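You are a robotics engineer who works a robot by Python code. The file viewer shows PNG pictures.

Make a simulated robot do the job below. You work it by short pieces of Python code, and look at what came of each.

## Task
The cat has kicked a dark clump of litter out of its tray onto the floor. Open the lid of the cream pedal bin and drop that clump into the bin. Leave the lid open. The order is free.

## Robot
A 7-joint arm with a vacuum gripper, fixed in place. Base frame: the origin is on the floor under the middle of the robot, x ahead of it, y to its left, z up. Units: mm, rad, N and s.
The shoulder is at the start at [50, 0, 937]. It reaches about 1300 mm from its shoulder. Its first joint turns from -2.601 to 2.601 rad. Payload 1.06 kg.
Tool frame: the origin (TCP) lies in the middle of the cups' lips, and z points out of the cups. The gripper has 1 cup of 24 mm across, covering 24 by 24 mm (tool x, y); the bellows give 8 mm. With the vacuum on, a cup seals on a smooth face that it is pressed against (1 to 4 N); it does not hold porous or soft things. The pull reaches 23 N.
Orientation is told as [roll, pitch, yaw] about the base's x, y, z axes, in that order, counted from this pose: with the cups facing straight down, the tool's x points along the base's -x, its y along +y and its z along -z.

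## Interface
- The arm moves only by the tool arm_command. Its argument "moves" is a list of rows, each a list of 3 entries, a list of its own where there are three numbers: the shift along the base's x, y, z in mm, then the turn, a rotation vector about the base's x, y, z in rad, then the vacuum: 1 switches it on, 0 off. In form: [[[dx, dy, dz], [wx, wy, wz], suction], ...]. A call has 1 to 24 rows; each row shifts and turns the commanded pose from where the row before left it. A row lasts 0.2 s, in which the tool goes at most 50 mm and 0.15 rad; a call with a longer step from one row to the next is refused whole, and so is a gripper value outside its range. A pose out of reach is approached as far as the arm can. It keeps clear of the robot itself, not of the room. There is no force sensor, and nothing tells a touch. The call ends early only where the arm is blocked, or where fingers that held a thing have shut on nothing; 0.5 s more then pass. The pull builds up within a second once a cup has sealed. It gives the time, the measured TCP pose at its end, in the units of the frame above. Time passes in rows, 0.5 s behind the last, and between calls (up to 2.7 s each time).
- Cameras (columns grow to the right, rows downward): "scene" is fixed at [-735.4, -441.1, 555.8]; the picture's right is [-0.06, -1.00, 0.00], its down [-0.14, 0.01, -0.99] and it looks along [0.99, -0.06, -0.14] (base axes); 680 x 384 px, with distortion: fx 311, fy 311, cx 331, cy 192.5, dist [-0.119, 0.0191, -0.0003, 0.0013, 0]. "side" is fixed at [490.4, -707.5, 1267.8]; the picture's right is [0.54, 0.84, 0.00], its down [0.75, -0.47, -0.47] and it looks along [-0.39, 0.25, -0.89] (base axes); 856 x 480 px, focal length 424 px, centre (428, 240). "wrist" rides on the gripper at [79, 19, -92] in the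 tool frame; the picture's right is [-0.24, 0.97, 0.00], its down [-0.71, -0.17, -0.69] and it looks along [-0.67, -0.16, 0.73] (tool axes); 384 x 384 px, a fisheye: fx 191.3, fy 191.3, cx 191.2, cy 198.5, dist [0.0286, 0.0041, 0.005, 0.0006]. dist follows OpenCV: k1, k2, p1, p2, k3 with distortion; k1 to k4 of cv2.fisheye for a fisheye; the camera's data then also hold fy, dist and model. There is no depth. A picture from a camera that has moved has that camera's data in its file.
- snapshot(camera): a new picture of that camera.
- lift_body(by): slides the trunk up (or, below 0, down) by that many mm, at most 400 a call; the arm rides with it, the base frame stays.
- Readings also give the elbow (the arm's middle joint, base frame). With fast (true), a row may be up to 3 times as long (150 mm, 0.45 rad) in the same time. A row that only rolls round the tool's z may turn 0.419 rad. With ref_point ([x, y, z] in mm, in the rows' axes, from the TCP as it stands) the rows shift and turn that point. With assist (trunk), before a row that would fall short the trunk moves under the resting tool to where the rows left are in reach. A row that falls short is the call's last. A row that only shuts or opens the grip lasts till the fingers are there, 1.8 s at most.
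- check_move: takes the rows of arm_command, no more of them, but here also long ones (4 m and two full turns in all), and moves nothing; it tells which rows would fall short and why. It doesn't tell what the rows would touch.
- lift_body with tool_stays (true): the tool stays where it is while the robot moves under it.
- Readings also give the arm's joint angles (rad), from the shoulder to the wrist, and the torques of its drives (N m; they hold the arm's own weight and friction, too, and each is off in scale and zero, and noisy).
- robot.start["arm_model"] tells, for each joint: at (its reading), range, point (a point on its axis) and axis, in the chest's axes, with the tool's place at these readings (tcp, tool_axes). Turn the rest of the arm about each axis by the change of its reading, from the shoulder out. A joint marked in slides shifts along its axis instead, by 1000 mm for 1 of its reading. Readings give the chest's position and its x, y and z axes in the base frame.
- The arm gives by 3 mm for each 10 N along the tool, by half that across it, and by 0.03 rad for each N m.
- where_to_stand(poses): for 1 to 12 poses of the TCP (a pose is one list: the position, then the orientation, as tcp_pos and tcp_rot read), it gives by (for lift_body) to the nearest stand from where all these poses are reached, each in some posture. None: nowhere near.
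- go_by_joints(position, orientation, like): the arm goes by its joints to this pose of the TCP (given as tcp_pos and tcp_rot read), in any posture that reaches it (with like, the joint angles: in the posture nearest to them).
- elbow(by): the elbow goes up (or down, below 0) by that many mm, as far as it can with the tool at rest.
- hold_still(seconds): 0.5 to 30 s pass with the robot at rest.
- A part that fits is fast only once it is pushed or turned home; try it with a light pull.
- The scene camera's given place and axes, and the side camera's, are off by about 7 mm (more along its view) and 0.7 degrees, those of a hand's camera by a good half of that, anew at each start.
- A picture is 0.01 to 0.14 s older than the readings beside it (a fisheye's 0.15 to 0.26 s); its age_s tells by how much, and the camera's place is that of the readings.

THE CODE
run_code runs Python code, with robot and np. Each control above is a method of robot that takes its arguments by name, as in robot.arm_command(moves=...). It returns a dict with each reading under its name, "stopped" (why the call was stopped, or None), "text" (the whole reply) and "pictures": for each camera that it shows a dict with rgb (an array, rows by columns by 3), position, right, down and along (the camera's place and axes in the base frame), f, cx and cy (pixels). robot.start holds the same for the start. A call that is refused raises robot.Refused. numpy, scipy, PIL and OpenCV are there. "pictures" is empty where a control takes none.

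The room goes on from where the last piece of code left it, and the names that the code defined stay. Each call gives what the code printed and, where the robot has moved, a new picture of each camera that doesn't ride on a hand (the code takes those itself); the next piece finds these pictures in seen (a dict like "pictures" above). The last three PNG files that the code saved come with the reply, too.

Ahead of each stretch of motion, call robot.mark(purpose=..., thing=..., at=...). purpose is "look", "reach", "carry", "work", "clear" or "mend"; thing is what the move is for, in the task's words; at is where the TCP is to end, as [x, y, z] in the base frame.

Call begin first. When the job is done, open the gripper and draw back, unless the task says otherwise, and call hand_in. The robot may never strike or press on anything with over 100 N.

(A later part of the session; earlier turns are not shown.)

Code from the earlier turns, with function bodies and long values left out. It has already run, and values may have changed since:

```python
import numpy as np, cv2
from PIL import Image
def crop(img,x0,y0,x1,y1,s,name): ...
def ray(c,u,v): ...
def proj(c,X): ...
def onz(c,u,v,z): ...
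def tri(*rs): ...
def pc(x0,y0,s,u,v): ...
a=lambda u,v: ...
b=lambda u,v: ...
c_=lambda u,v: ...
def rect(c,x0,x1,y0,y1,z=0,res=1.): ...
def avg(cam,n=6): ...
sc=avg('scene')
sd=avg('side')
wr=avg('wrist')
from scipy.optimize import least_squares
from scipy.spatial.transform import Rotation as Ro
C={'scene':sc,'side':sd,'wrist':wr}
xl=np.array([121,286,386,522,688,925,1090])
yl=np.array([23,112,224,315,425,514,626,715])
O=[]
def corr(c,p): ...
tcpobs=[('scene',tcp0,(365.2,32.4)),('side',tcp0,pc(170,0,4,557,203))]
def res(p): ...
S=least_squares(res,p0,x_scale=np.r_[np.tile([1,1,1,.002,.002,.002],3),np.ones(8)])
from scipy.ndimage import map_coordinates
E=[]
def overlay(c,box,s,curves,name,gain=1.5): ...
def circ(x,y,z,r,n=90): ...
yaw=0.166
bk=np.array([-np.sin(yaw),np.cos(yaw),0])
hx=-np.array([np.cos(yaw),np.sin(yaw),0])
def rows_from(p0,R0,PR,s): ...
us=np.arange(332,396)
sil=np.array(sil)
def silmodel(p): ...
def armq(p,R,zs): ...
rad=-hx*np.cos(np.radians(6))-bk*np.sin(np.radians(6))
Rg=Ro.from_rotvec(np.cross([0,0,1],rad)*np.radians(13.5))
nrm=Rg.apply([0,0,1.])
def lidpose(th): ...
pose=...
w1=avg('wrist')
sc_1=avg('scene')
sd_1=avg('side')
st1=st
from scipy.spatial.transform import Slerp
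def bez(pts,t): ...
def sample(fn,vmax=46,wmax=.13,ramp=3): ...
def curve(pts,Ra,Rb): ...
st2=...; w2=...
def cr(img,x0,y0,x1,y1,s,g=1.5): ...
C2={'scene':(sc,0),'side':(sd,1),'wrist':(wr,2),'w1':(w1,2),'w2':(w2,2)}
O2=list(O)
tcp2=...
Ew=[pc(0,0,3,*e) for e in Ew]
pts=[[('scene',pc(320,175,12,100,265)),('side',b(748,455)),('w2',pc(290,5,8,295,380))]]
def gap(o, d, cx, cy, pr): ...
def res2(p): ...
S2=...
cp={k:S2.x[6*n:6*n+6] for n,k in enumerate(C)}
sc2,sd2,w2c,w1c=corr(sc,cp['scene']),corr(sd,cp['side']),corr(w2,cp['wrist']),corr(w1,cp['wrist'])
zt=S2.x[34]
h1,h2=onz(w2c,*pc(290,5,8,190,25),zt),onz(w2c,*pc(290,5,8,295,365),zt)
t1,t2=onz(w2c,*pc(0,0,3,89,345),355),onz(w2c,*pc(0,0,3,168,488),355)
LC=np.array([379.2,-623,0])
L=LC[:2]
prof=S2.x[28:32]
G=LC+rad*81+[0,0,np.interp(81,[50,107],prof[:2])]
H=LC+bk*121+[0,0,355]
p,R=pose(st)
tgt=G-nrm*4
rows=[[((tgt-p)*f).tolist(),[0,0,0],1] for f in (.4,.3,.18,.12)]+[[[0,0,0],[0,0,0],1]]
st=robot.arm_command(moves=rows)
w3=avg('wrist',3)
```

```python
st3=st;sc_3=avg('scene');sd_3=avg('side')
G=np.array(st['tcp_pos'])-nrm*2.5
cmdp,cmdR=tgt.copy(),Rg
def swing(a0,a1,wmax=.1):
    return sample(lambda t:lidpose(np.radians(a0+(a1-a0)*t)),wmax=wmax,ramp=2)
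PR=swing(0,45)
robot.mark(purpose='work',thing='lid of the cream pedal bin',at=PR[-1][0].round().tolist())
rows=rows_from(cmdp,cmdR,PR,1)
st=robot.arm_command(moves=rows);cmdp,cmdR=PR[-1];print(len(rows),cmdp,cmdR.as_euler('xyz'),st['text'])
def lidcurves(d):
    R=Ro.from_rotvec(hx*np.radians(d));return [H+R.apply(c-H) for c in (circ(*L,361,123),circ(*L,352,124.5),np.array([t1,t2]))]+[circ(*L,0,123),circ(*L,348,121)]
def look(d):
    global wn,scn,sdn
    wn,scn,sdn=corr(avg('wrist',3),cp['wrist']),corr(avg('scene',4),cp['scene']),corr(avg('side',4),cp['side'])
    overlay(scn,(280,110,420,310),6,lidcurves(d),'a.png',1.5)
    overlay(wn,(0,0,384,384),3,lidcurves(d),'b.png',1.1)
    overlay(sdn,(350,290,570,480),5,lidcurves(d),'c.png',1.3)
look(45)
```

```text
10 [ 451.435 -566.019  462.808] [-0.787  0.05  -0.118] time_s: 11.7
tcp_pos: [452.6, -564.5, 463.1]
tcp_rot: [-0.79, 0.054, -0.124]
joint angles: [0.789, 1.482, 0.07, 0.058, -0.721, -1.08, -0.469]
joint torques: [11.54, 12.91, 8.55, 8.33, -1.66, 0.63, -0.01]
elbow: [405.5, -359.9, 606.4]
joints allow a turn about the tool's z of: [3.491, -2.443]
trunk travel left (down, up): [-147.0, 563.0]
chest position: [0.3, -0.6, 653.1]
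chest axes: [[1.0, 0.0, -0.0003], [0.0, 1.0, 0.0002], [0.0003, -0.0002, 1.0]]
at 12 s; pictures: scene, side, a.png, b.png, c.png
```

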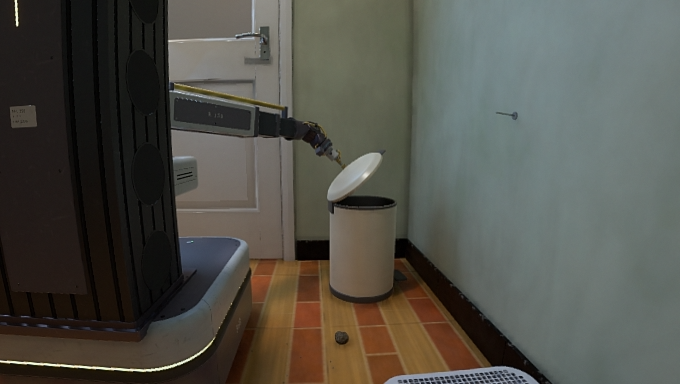

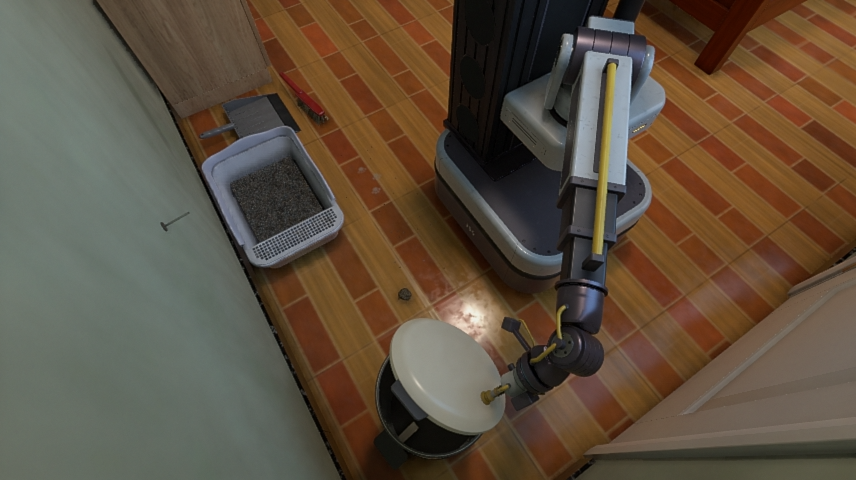

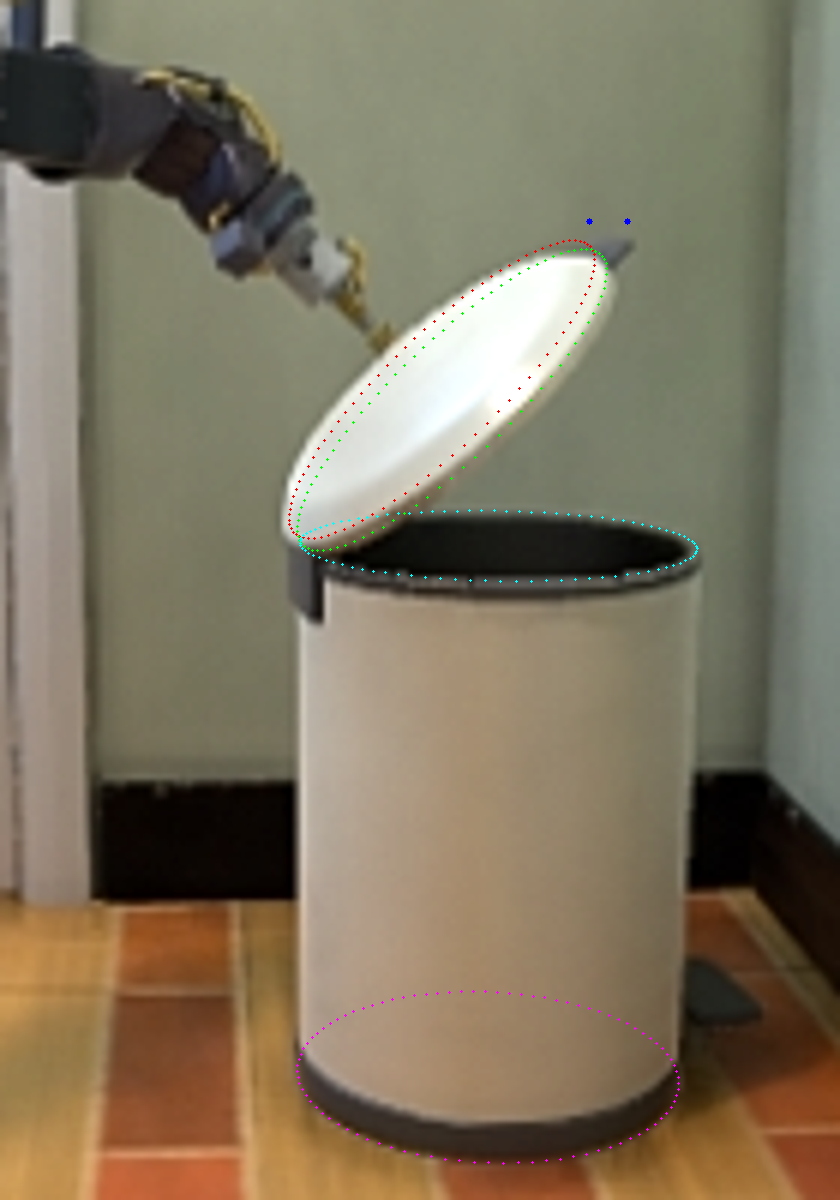

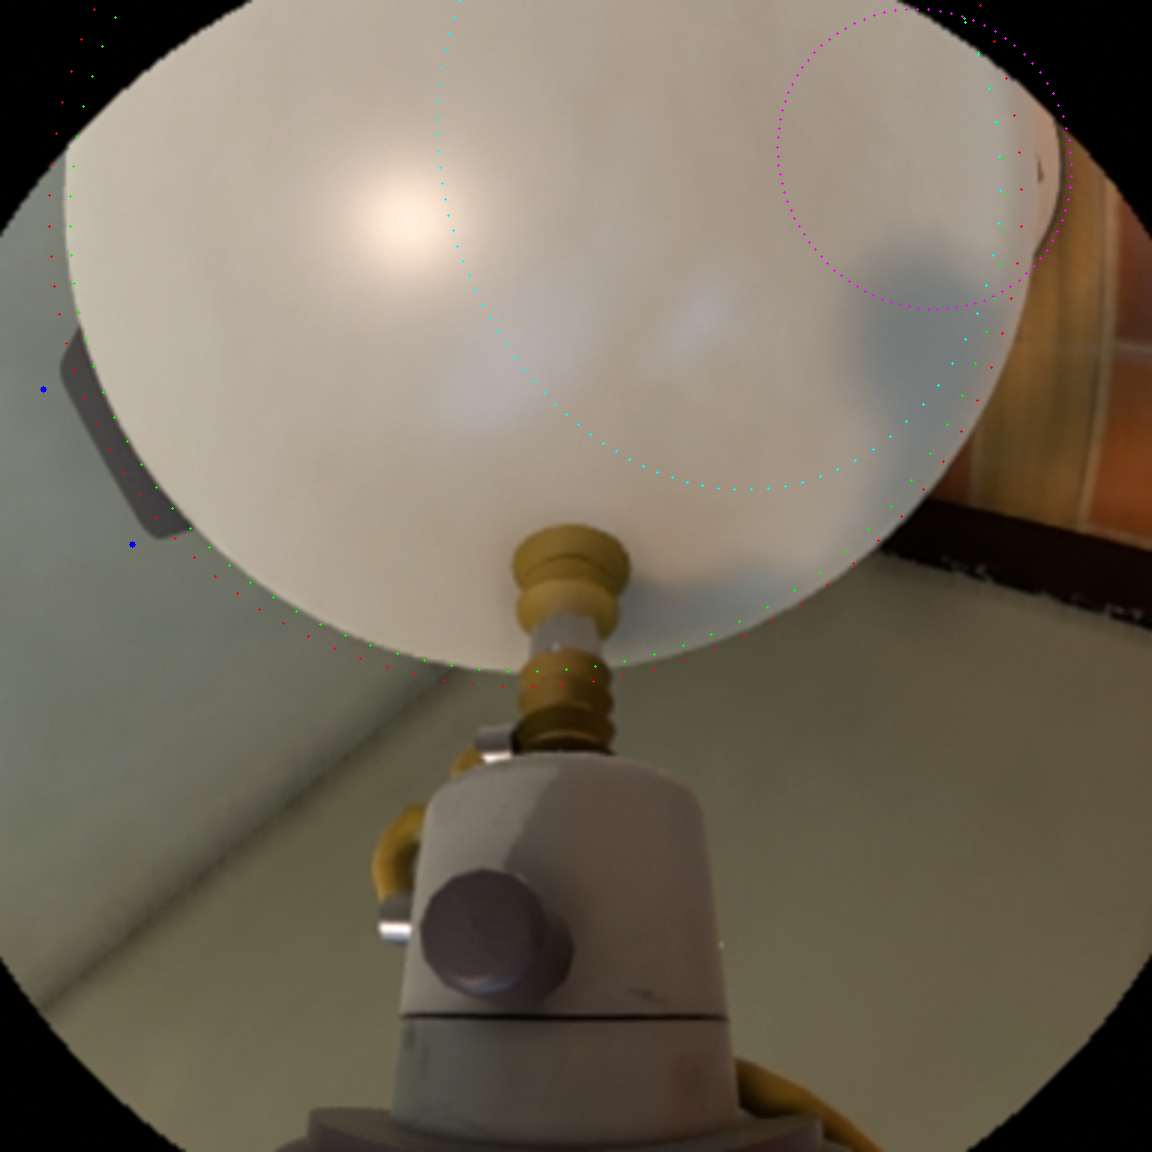

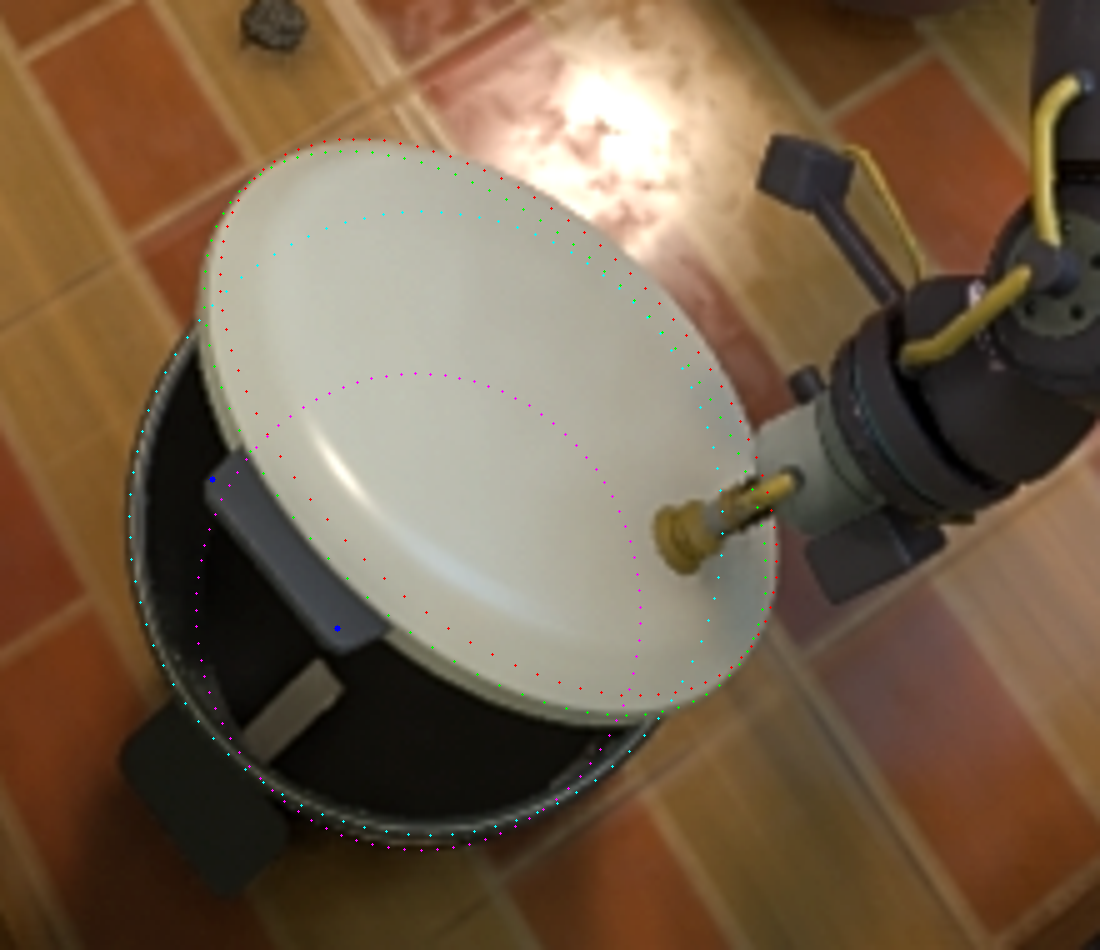

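```python
def shift(A,B,box):
    x0,y0,x1,y1=box
    a_=cv2.GaussianBlur(A.astype(np.float32).mean(2),(0,0),.8);b_=cv2.GaussianBlur(B.astype(np.float32).mean(2),(0,0),.8)
    Y,X=np.mgrid[y0:y1,x0:x1]
    f=least_squares(lambda p:(p[2]*map_coordinates(b_.astype(float),[Y+p[1],X+p[0]],order=1)+p[3]-a_[y0:y1,x0:x1]).ravel(),[0.01,0.01,1,0])
    return f.x[:2]
print('foot',shift(sc['rgb'],scn['rgb'],(326,280,392,306)),'rim right',shift(sc['rgb'],scn['rgb'],(380,209,402,222)),'block',shift(sc['rgb'],scn['rgb'],(324,207,340,220)),'ref',shift(sc['rgb'],scn['rgb'],(280,230,322,280)))
print('tab',tri(ray(scn,*pc(280,110,6,634,243)),ray(sdn,*pc(350,290,5,206,495)),ray(wn,*pc(0,0,3,61,375))), 'before',tri(ray(sc2,*a(563,194)),ray(sd2,*b(152,795)),ray(corr(w3,cp['wrist']),*pc(0,0,3,43,375))))
# wrist silhouettes at 0 and now -> pose of lid
def edgepts(c,guess):
    im=cv2.GaussianBlur(c['rgb'].astype(float),(0,0),.7);out=[]
    for u,v in guess:
        u,v=pc(0,0,3,u,v);d=np.array([u-180,v-70]);d/=np.linalg.norm(d);s=np.arange(-4,4,.05)
        val=np.stack([map_coordinates(im[...,k],[v+s*d[1],u+s*d[0]],order=3) for k in range(3)])
        i=np.argmax(np.linalg.norm(np.gradient(val,axis=1),axis=0));out.append((u+s[i]*d[0],v+s[i]*d[1]))
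    return out
w3c=corr(w3,cp['wrist'])
e0=edgepts(w3c,[(51,200),(58,290),(100,420),(200,552),(290,617),(400,663),(480,677),(700,645),(800,597),(900,510),(980,385),(1015,260)])
e1=edgepts(wn,[(65,200),(72,290),(115,420),(210,547),(300,613),(400,657),(480,672),(700,648),(800,603),(900,530),(980,420),(1025,300)])
def fitlid(c,e,d0,extra=[]):
    def f(p):
        R=Ro.from_rotvec(hx*p[0]);T=bk*p[1]+[0,0,p[2]]+hx*p[3];r=[]
        for uv in e:
            o,d=ray(c,*uv);r.append(gap(H+R.inv().apply(o-T-H),R.inv().apply(d),*L,prof))
        return r
    s=least_squares(f,[np.radians(d0),0,0,0],x_scale=[.01,1,1,1]);return np.degrees(s.x[0]),s.x[1:],np.std(s.fun)
f0=fitlid(w3c,e0,0);f1=fitlid(wn,e1,43);print(f0,f1)
th=np.radians(f1[0]-f0[0]);T=(f1[1]-f0[1])[:2]
R2=np.array([[np.cos(th),np.sin(th)],[-np.sin(th),np.cos(th)]])
print('hinge shift (back, up)',np.linalg.solve(np.eye(2)-R2,T))
```

```text
foot [0.    0.014] rim right [ 0.365 -0.055] block [0.014 0.008] ref [ 0.048 -0.079]
tab (array([ 359.359, -698.882,  533.46 ]), [2.8, 1.3, 3.2]) before (array([ 371.678, -770.189,  354.576]), [1.2, 1.4, 1.7])
(np.float64(-0.7309137612327855), array([-0.818,  2.152, -0.005]), np.float64(0.2007468740098915)) (np.float64(42.05542586987778), array([5.411, 2.309, 2.007]), np.float64(0.11390587453289029))
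hinge shift (back, up) [ 3.315 -7.872]
at 12 s; pictures: none, as the robot has not moved
```

```python
H=LC+bk*123.5+[0,0,349]
G=np.array(st3['tcp_pos'])-nrm*2.5
PR=swing(42.8,91)
print(cmdp,lidpose(np.radians(42.8))[0])
robot.mark(purpose='work',thing='lid of the cream pedal bin',at=PR[-1][0].round().tolist())
rows=rows_from(cmdp,cmdR,PR,1)
ck=robot.check_move(moves=rows)['text'];print(ck)
if 'every' in ck:
    st=robot.arm_command(moves=rows);cmdp,cmdR=PR[-1];print(len(rows),cmdp,cmdR.as_euler('xyz'),st['text'])
    look(91)
    print('foot',shift(sc['rgb'],scn['rgb'],(326,280,392,306)),'rim right',shift(sc['rgb'],scn['rgb'],(380,209,402,222)),'block',shift(sc['rgb'],scn['rgb'],(324,207,340,220)))
```

```text
[ 451.435 -566.019  462.808] [ 451.326 -565.368  459.883]
every row is in reach
11 [ 433.337 -458.     481.486] [-1.563 -0.167 -0.07 ] time_s: 14.3
tcp_pos: [434.6, -456.5, 484.4]
tcp_rot: [-1.57, -0.17, -0.074]
joint angles: [0.586, 1.232, 0.019, 0.009, -1.752, -1.089, 0.552]
joint torques: [11.91, 14.26, 2.08, 4.54, 0.05, 0.02, -0.07]
elbow: [368.9, -214.2, 517.6]
joints allow a turn about the tool's z of: [2.443, -3.491]
trunk travel left (down, up): [-147.0, 563.0]
chest position: [0.0, -0.4, 653.2]
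chest axes: [[1.0, 0.0002, 0.0001], [-0.0002, 1.0, -0.0002], [-0.0001, 0.0002, 1.0]]
foot [-0.06   0.049] rim right [ 0.086 -0.049] block [0.    0.672]
at 14 s; pictures: scene, side, a.png, b.png, c.png
```

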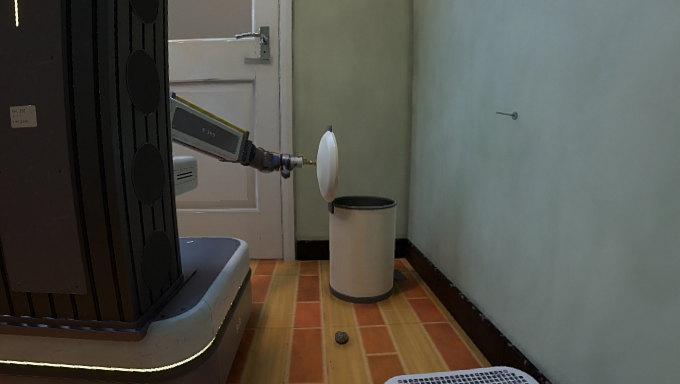

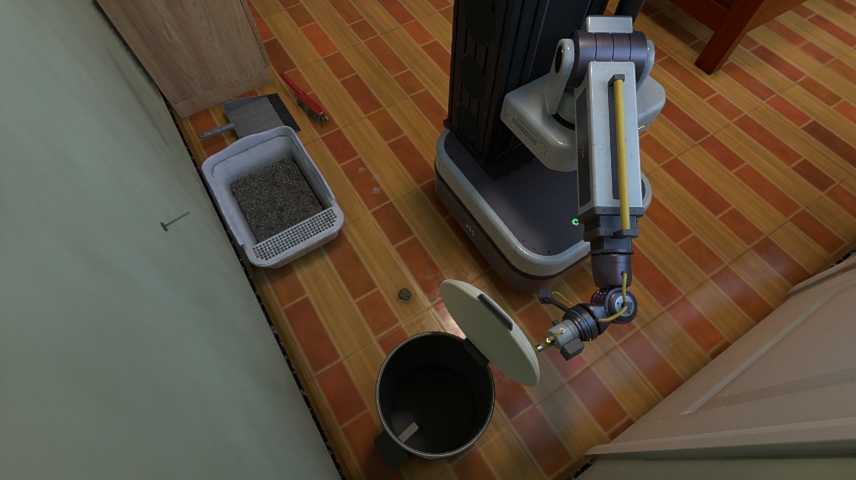

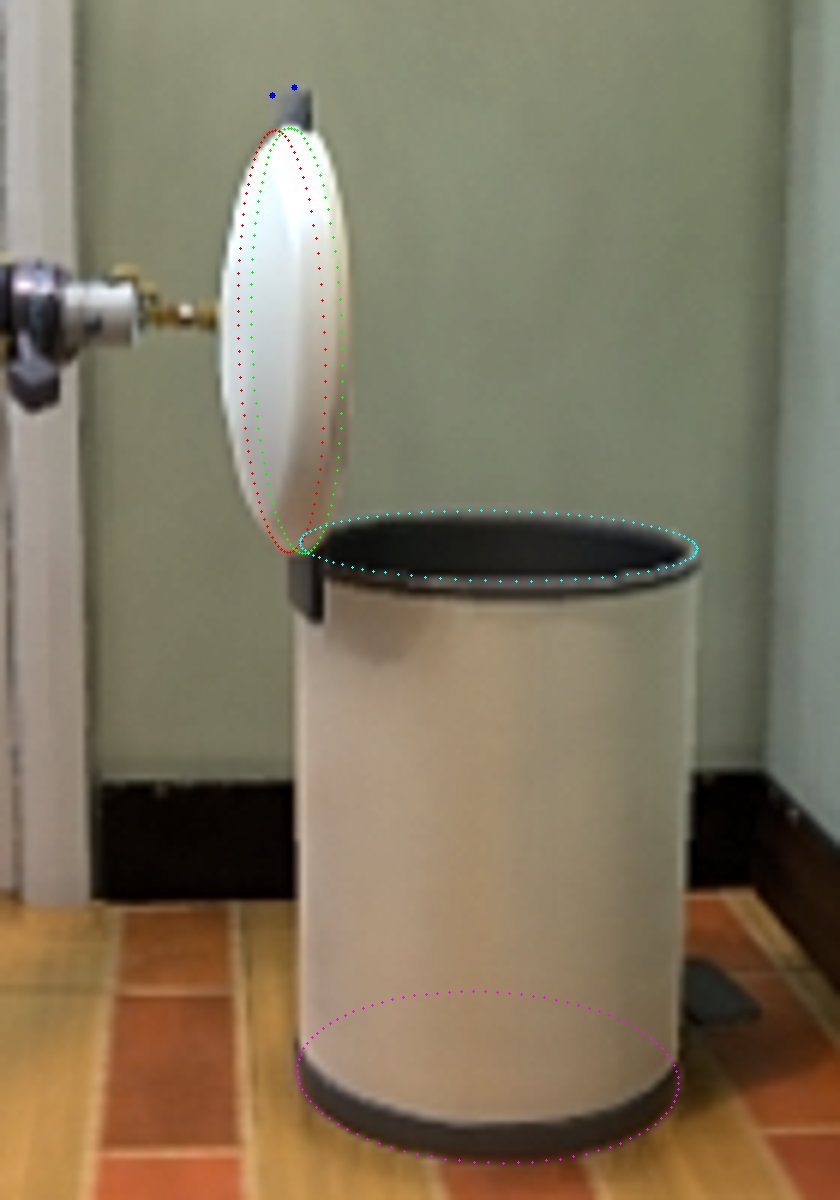

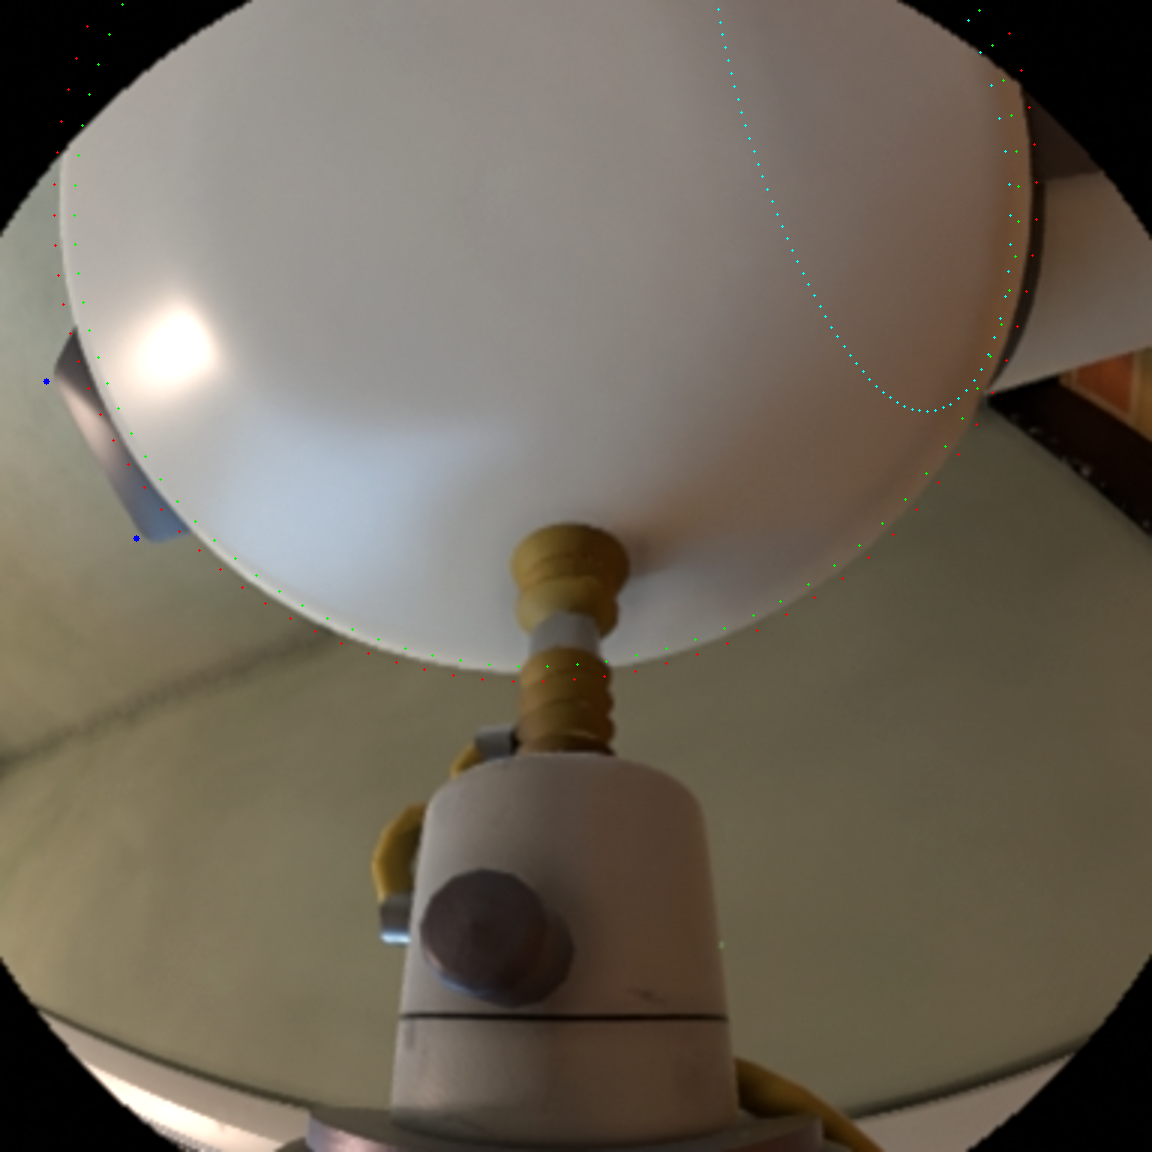

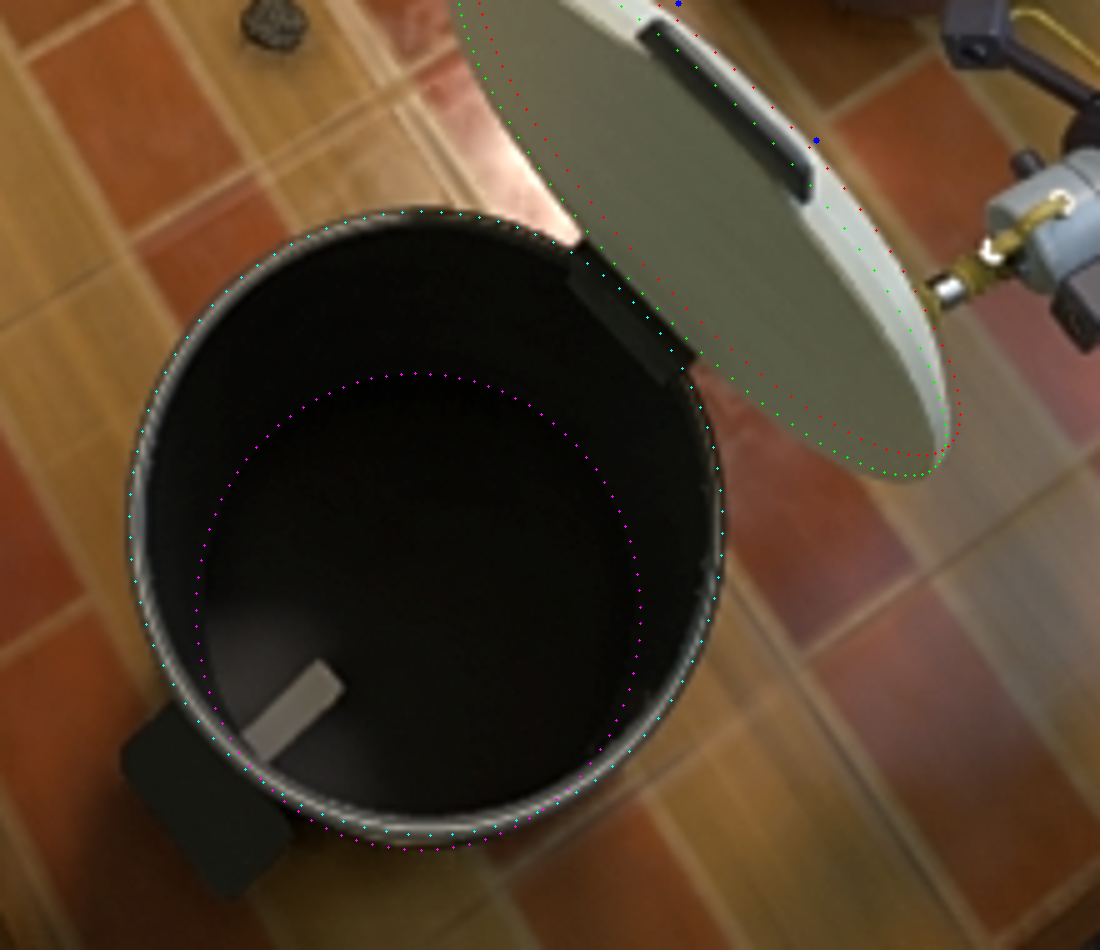

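```python
PR=swing(91,99,wmax=.06)
robot.mark(purpose='work',thing='lid of the cream pedal bin',at=PR[-1][0].round().tolist())
rows=rows_from(cmdp,cmdR,PR,1)
st=robot.arm_command(moves=rows);cmdp,cmdR=PR[-1];print(len(rows),cmdp,cmdR.as_euler('xyz'),st['text'])
look(97)
print('foot',shift(sc['rgb'],scn['rgb'],(326,280,392,306)),'rim right',shift(sc['rgb'],scn['rgb'],(380,209,402,222)),'block',shift(sc['rgb'],scn['rgb'],(324,207,340,220)))
```

```text
4 [ 430.339 -440.106  475.981] [-1.702 -0.198 -0.044] time_s: 15.4
tcp_pos: [429.8, -441.5, 480.7]
tcp_rot: [-1.703, -0.203, -0.04]
joint angles: [0.567, 1.169, 0.019, 0.007, -1.904, -1.173, 0.705]
joint torques: [9.01, 11.03, -1.1, 2.69, 1.03, 0.57, -0.03]
elbow: [363.7, -202.5, 494.3]
joints allow a turn about the tool's z of: [2.269, -3.665]
trunk travel left (down, up): [-147.0, 563.0]
chest position: [-0.1, -0.3, 653.3]
chest axes: [[1.0, -0.0006, 0.0004], [0.0006, 1.0, -0.0003], [-0.0004, 0.0003, 1.0]]
foot [-0.262 -0.84 ] rim right [-0.529 -0.459] block [0.043 0.234]
at 15 s; pictures: scene, side, a.png, b.png, c.png
```

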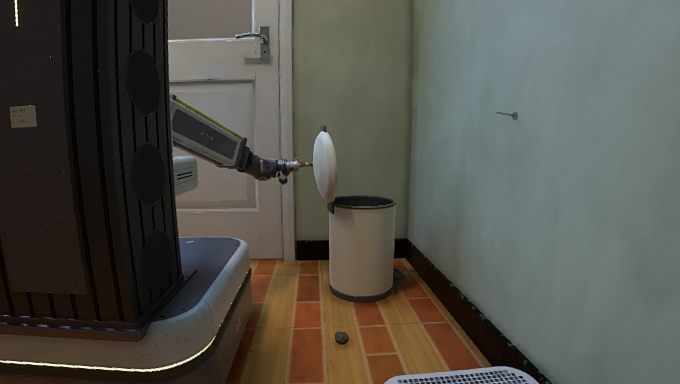

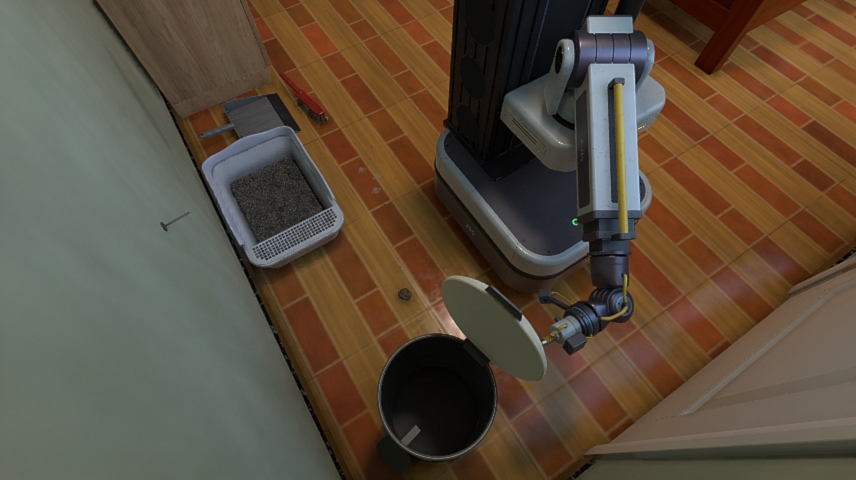

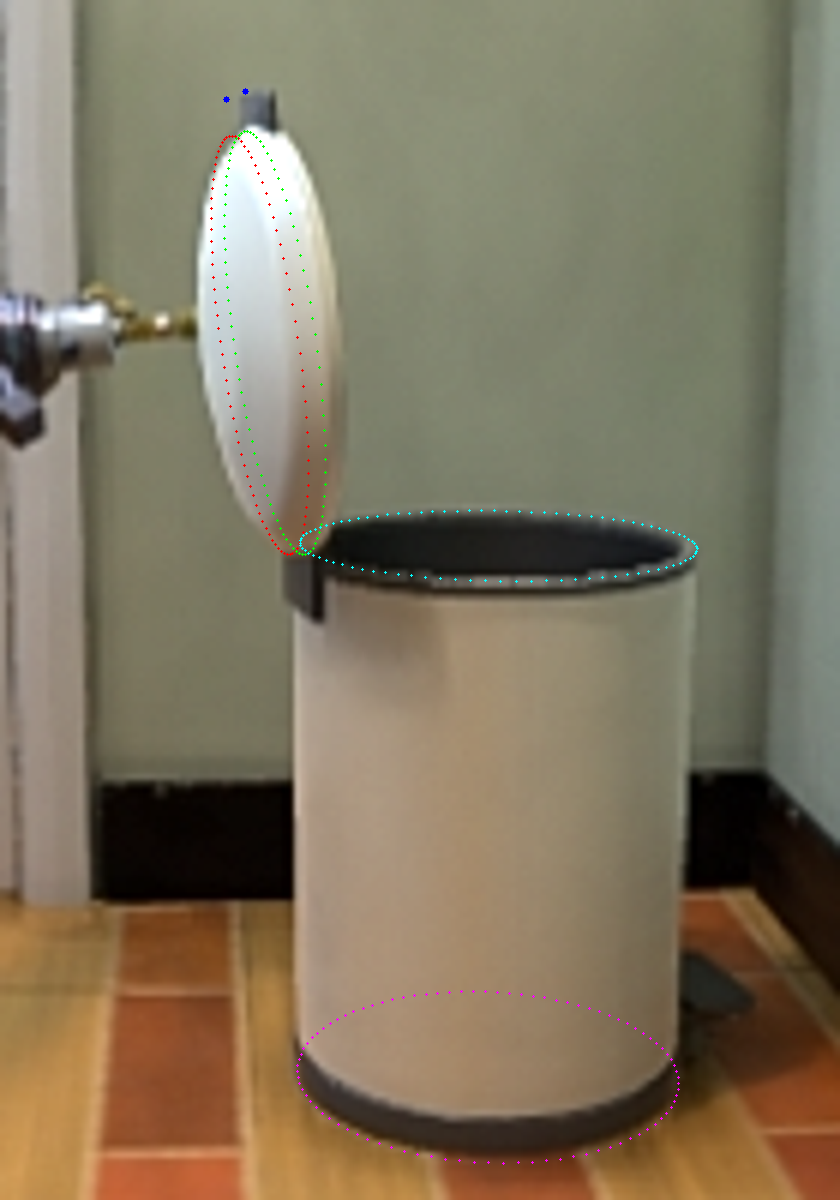

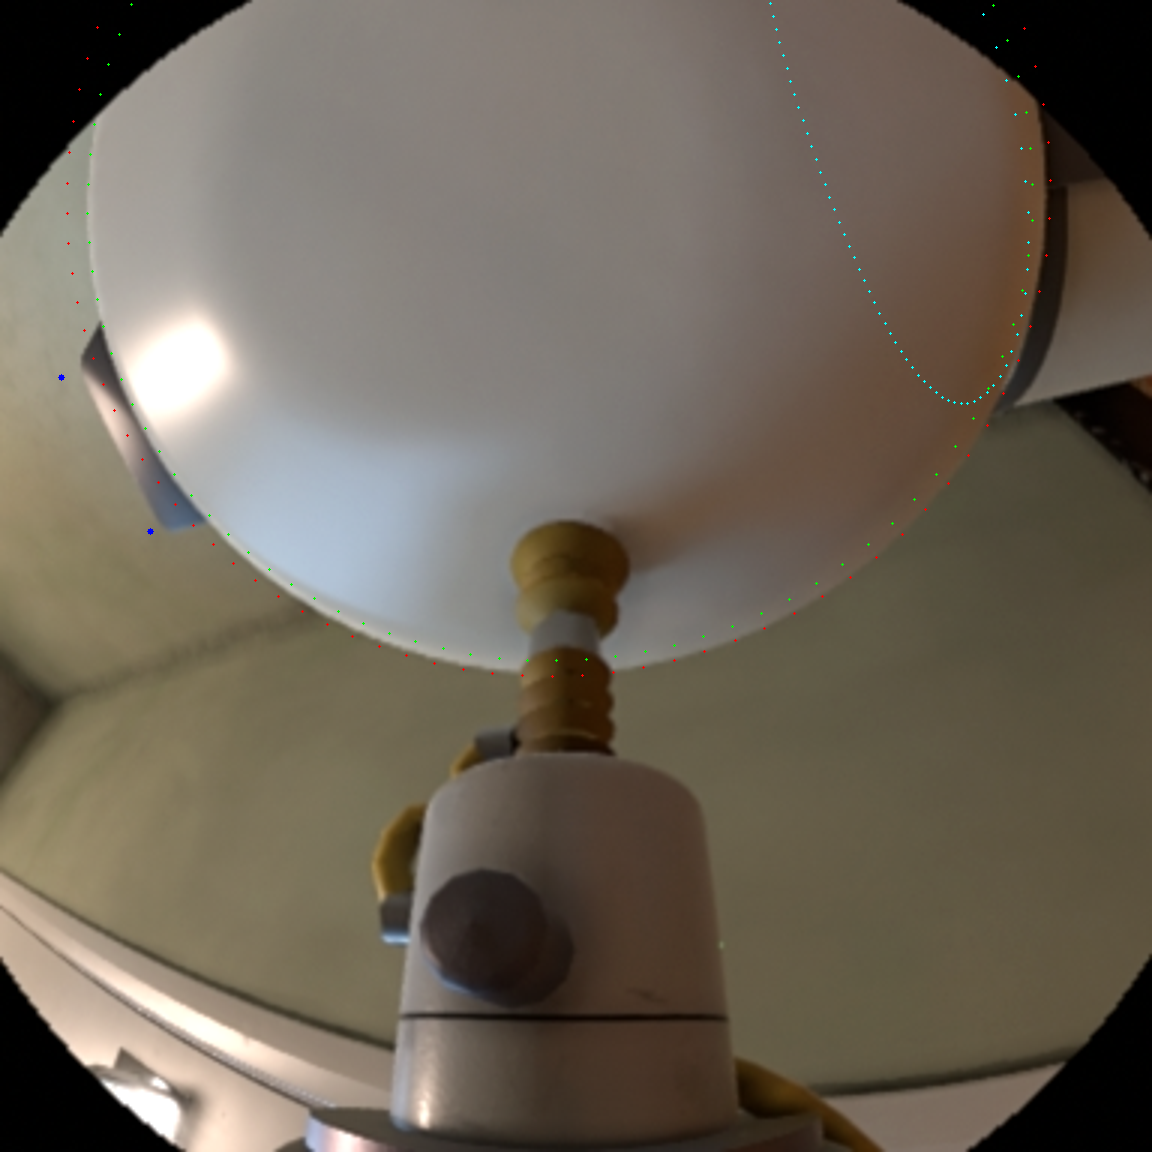

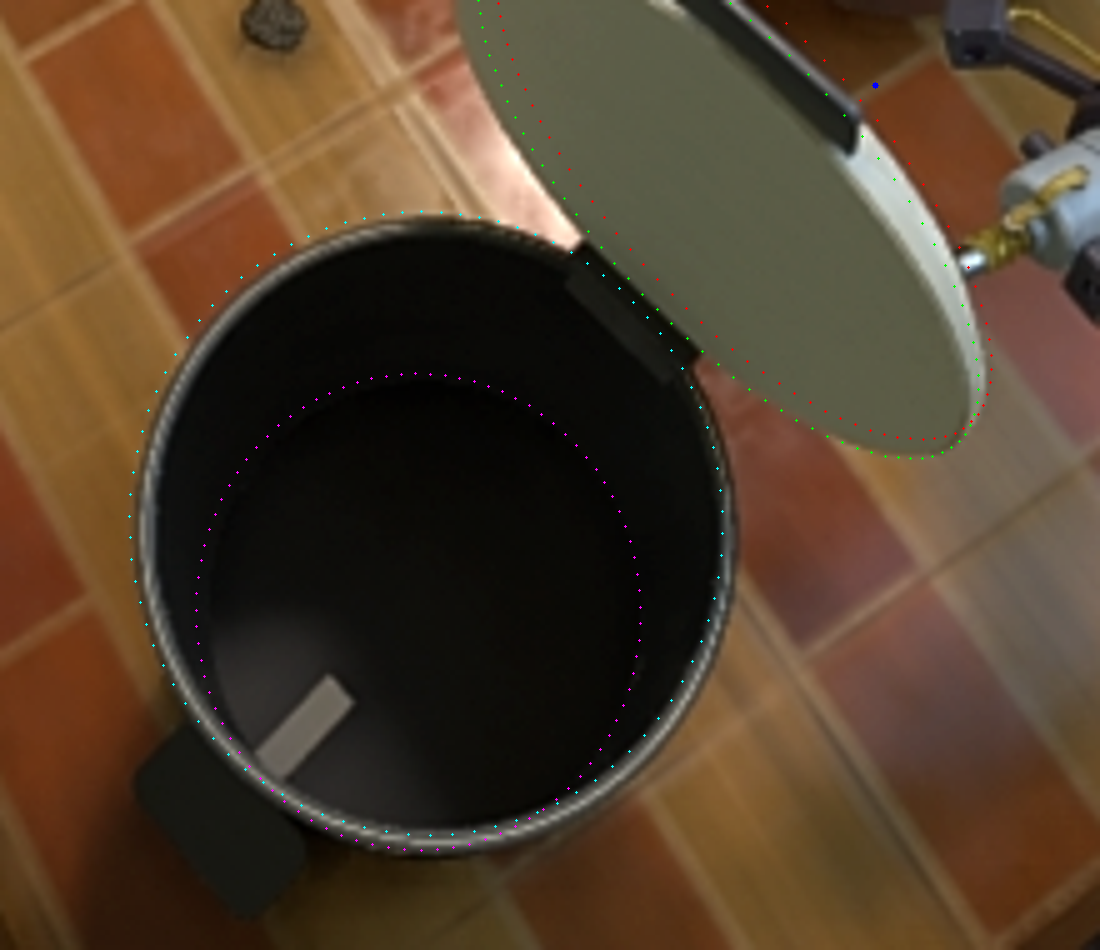

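```python
def binmodel(LC,yaw,deg):
    bk=np.array([-np.sin(yaw),np.cos(yaw),0]);hx=-np.array([np.cos(yaw),np.sin(yaw),0]);H=LC+bk*123.5+[0,0,349]
    lid=[circ(*LC[:2],z,r,60) for r,z in ((1,391),(25,390),(50,388),(80,380),(107,374),(124,361),(125,350),(90,350),(50,350))]
    lid.append(np.array([LC-bk*f+hx*s+[0,0,355] for f in (125,135,146) for s in range(-36,37,9)]))
    lid=H+Ro.from_rotvec(hx*np.radians(deg)).apply(np.vstack(lid)-H)
    body=np.vstack([circ(*LC[:2],z,r,72) for z in range(0,351,25) for r in (112,123)])
    return lid,body
lidP,bodyP=binmodel(LC+[6,2,0],yaw+.05,96)
def spheres(p,R,zs):
    S_=[(p+R.apply(o),r) for o,r in (([0,0,12],13),([0,0,30],12),([0,0,50],14),([0,0,75],32),([0,0,100],32),([40,0,85],34),([0,0,130],48),([0,0,160],45),([0,0,193],58),([-79,19,95],28),([-60,14,120],20))]
    W=p+R.apply([0,0,193.]);s=np.array([50,0,zs]);l=np.linalg.norm(W-s);u=(W-s)/l
    A=[(s+u*t,62 if t<380 else 52) for t in np.arange(300,l,20)]
    return S_,A
def clear(p,R,zs):
    S_,A=spheres(p,R,zs)
    f=lambda S,Q:round(min(np.linalg.norm(Q-c,axis=1).min()-r for c,r in S))
    return f(S_,lidP),f(A,lidP),f(S_+A,bodyP)
from scipy.interpolate import PchipInterpolator as PI
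p0,R0=cmdp,cmdR
W0=p0+R0.apply([0,0,193.]);SH=np.array([50,0,653.])
def sph(W):
    d=W-SH;l=np.linalg.norm(d);return [np.degrees(np.arctan2(-d[1],d[0])),np.degrees(np.arcsin(-d[2]/l)),l]
CL=np.array([47.6,-517.3,0]);endp=CL+[0,0,155]
print(sph(W0),sph(W0+R0.apply([0,0,25.])),sph(endp+[0,0,193]))
kt=[0,.08,.3,.55,.78,1]
kk=np.array([sph(W0),sph(W0+R0.apply([0,0,25.])),[34,26,490],[51,27.5,487],[72,28,515],sph(endp+[0,0,193])])
fi=PI(kt,kk);fr=PI([0,.06,.3,.55,.72,1],[0,0.01,.47,.9,1,1]);sl=Slerp([0,1],Ro.concatenate([R0,Ro.identity()]))
def path(t):
    az,pt,l=fi(t);az,pt=np.radians([az,pt]);W=SH+l*np.array([np.cos(pt)*np.cos(az),-np.cos(pt)*np.sin(az),-np.sin(pt)])
    R=sl(float(np.clip(fr(t),0,1)));return W-R.apply([0,0,193.]),R
PR=sample(path,vmax=46,wmax=.14)
for p,R in PR: print(p.round(),clear(p,R,653))
rows=rows_from(cmdp,cmdR,PR,0);print(len(rows))
print(robot.check_move(moves=rows[:24])['text'])
```

```text
[np.float64(32.32371129885475), np.float64(23.407493723078822), np.float64(507.78031242290075)] [np.float64(29.57208716127005), np.float64(24.25729395912146), np.float64(498.8015662245058)] [np.float64(90.2658203831889), np.float64(30.523325063435014), np.float64(600.5248121435117)]
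[ 432. -428.  474.] (12, 155, 138)
[ 432. -416.  460.] (25, 173, 135)
[ 430. -417.  437.] (27, 171, 118)
[ 428. -418.  410.] (33, 168, 102)
[ 426. -415.  383.] (38, 164, 92)
[ 423. -411.  358.] (50, 159, 89)
[ 420. -404.  335.] (65, 153, 95)
[ 414. -395.  312.] (82, 145, 101)
[ 406. -388.  292.] (93, 135, 106)
[ 394. -381.  275.] (95, 122, 111)
[ 379. -375.  260.] (93, 108, 116)
[ 360. -369.  248.] (83, 93, 121)
[ 332. -367.  239.] (65, 76, 113)
[ 291. -377.  233.] (45, 58, 100)
[ 251. -394.  228.] (32, 52, 90)
[ 214. -418.  222.] (25, 37, 85)
[ 177. -440.  215.] (35, 52, 90)
[ 142. -462.  203.] (54, 67, 102)
[ 107. -484.  187.] (86, 94, 118)
[  77. -501.  172.] (117, 122, 136)
[  58. -512.  161.] (140, 141, 151)
[  48. -517.  155.] (152, 151, 158)
22
every row is in reach
at 15 s; pictures: scene, side
```

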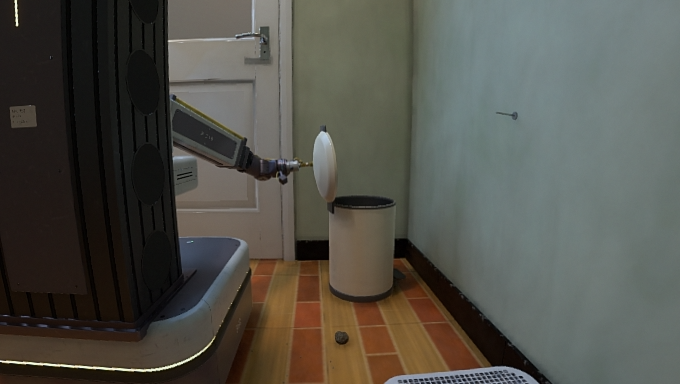

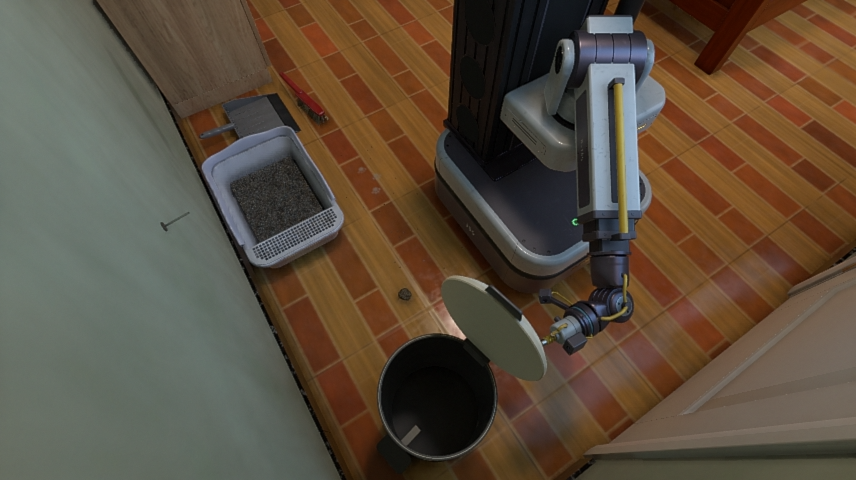

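```python
back=cmdR.apply([0,0,25.])
robot.mark(purpose='clear',thing='lid of the cream pedal bin',at=(cmdp+back).round().tolist())
Z=[0,0,0]
st=robot.arm_command(moves=[[Z,Z,0],[Z,Z,0],[Z,Z,0]]+[[(back*f).tolist(),Z,0] for f in (.2,.4,.4)]);cmdp=cmdp+back;print(cmdp,st['text'])
look(95)
```

```text
[ 432.081 -415.373  472.781] time_s: 17.3
tcp_pos: [431.5, -414.1, 474.4]
tcp_rot: [-1.7, -0.198, -0.045]
joint angles: [0.513, 1.152, 0.014, 0.003, -1.883, -1.227, 0.702]
joint torques: [1.22, 14.5, -12.96, -9.17, -0.57, -0.35, 0.01]
elbow: [365.8, -174.0, 491.9]
joints allow a turn about the tool's z of: [2.269, -3.665]
trunk travel left (down, up): [-147.0, 563.0]
chest position: [0.1, -0.5, 653.1]
chest axes: [[1.0, -0.0001, 0.0], [0.0001, 1.0, 0.0], [0.0, 0.0, 1.0]]
at 17 s; pictures: scene, side, a.png, b.png, c.png
```

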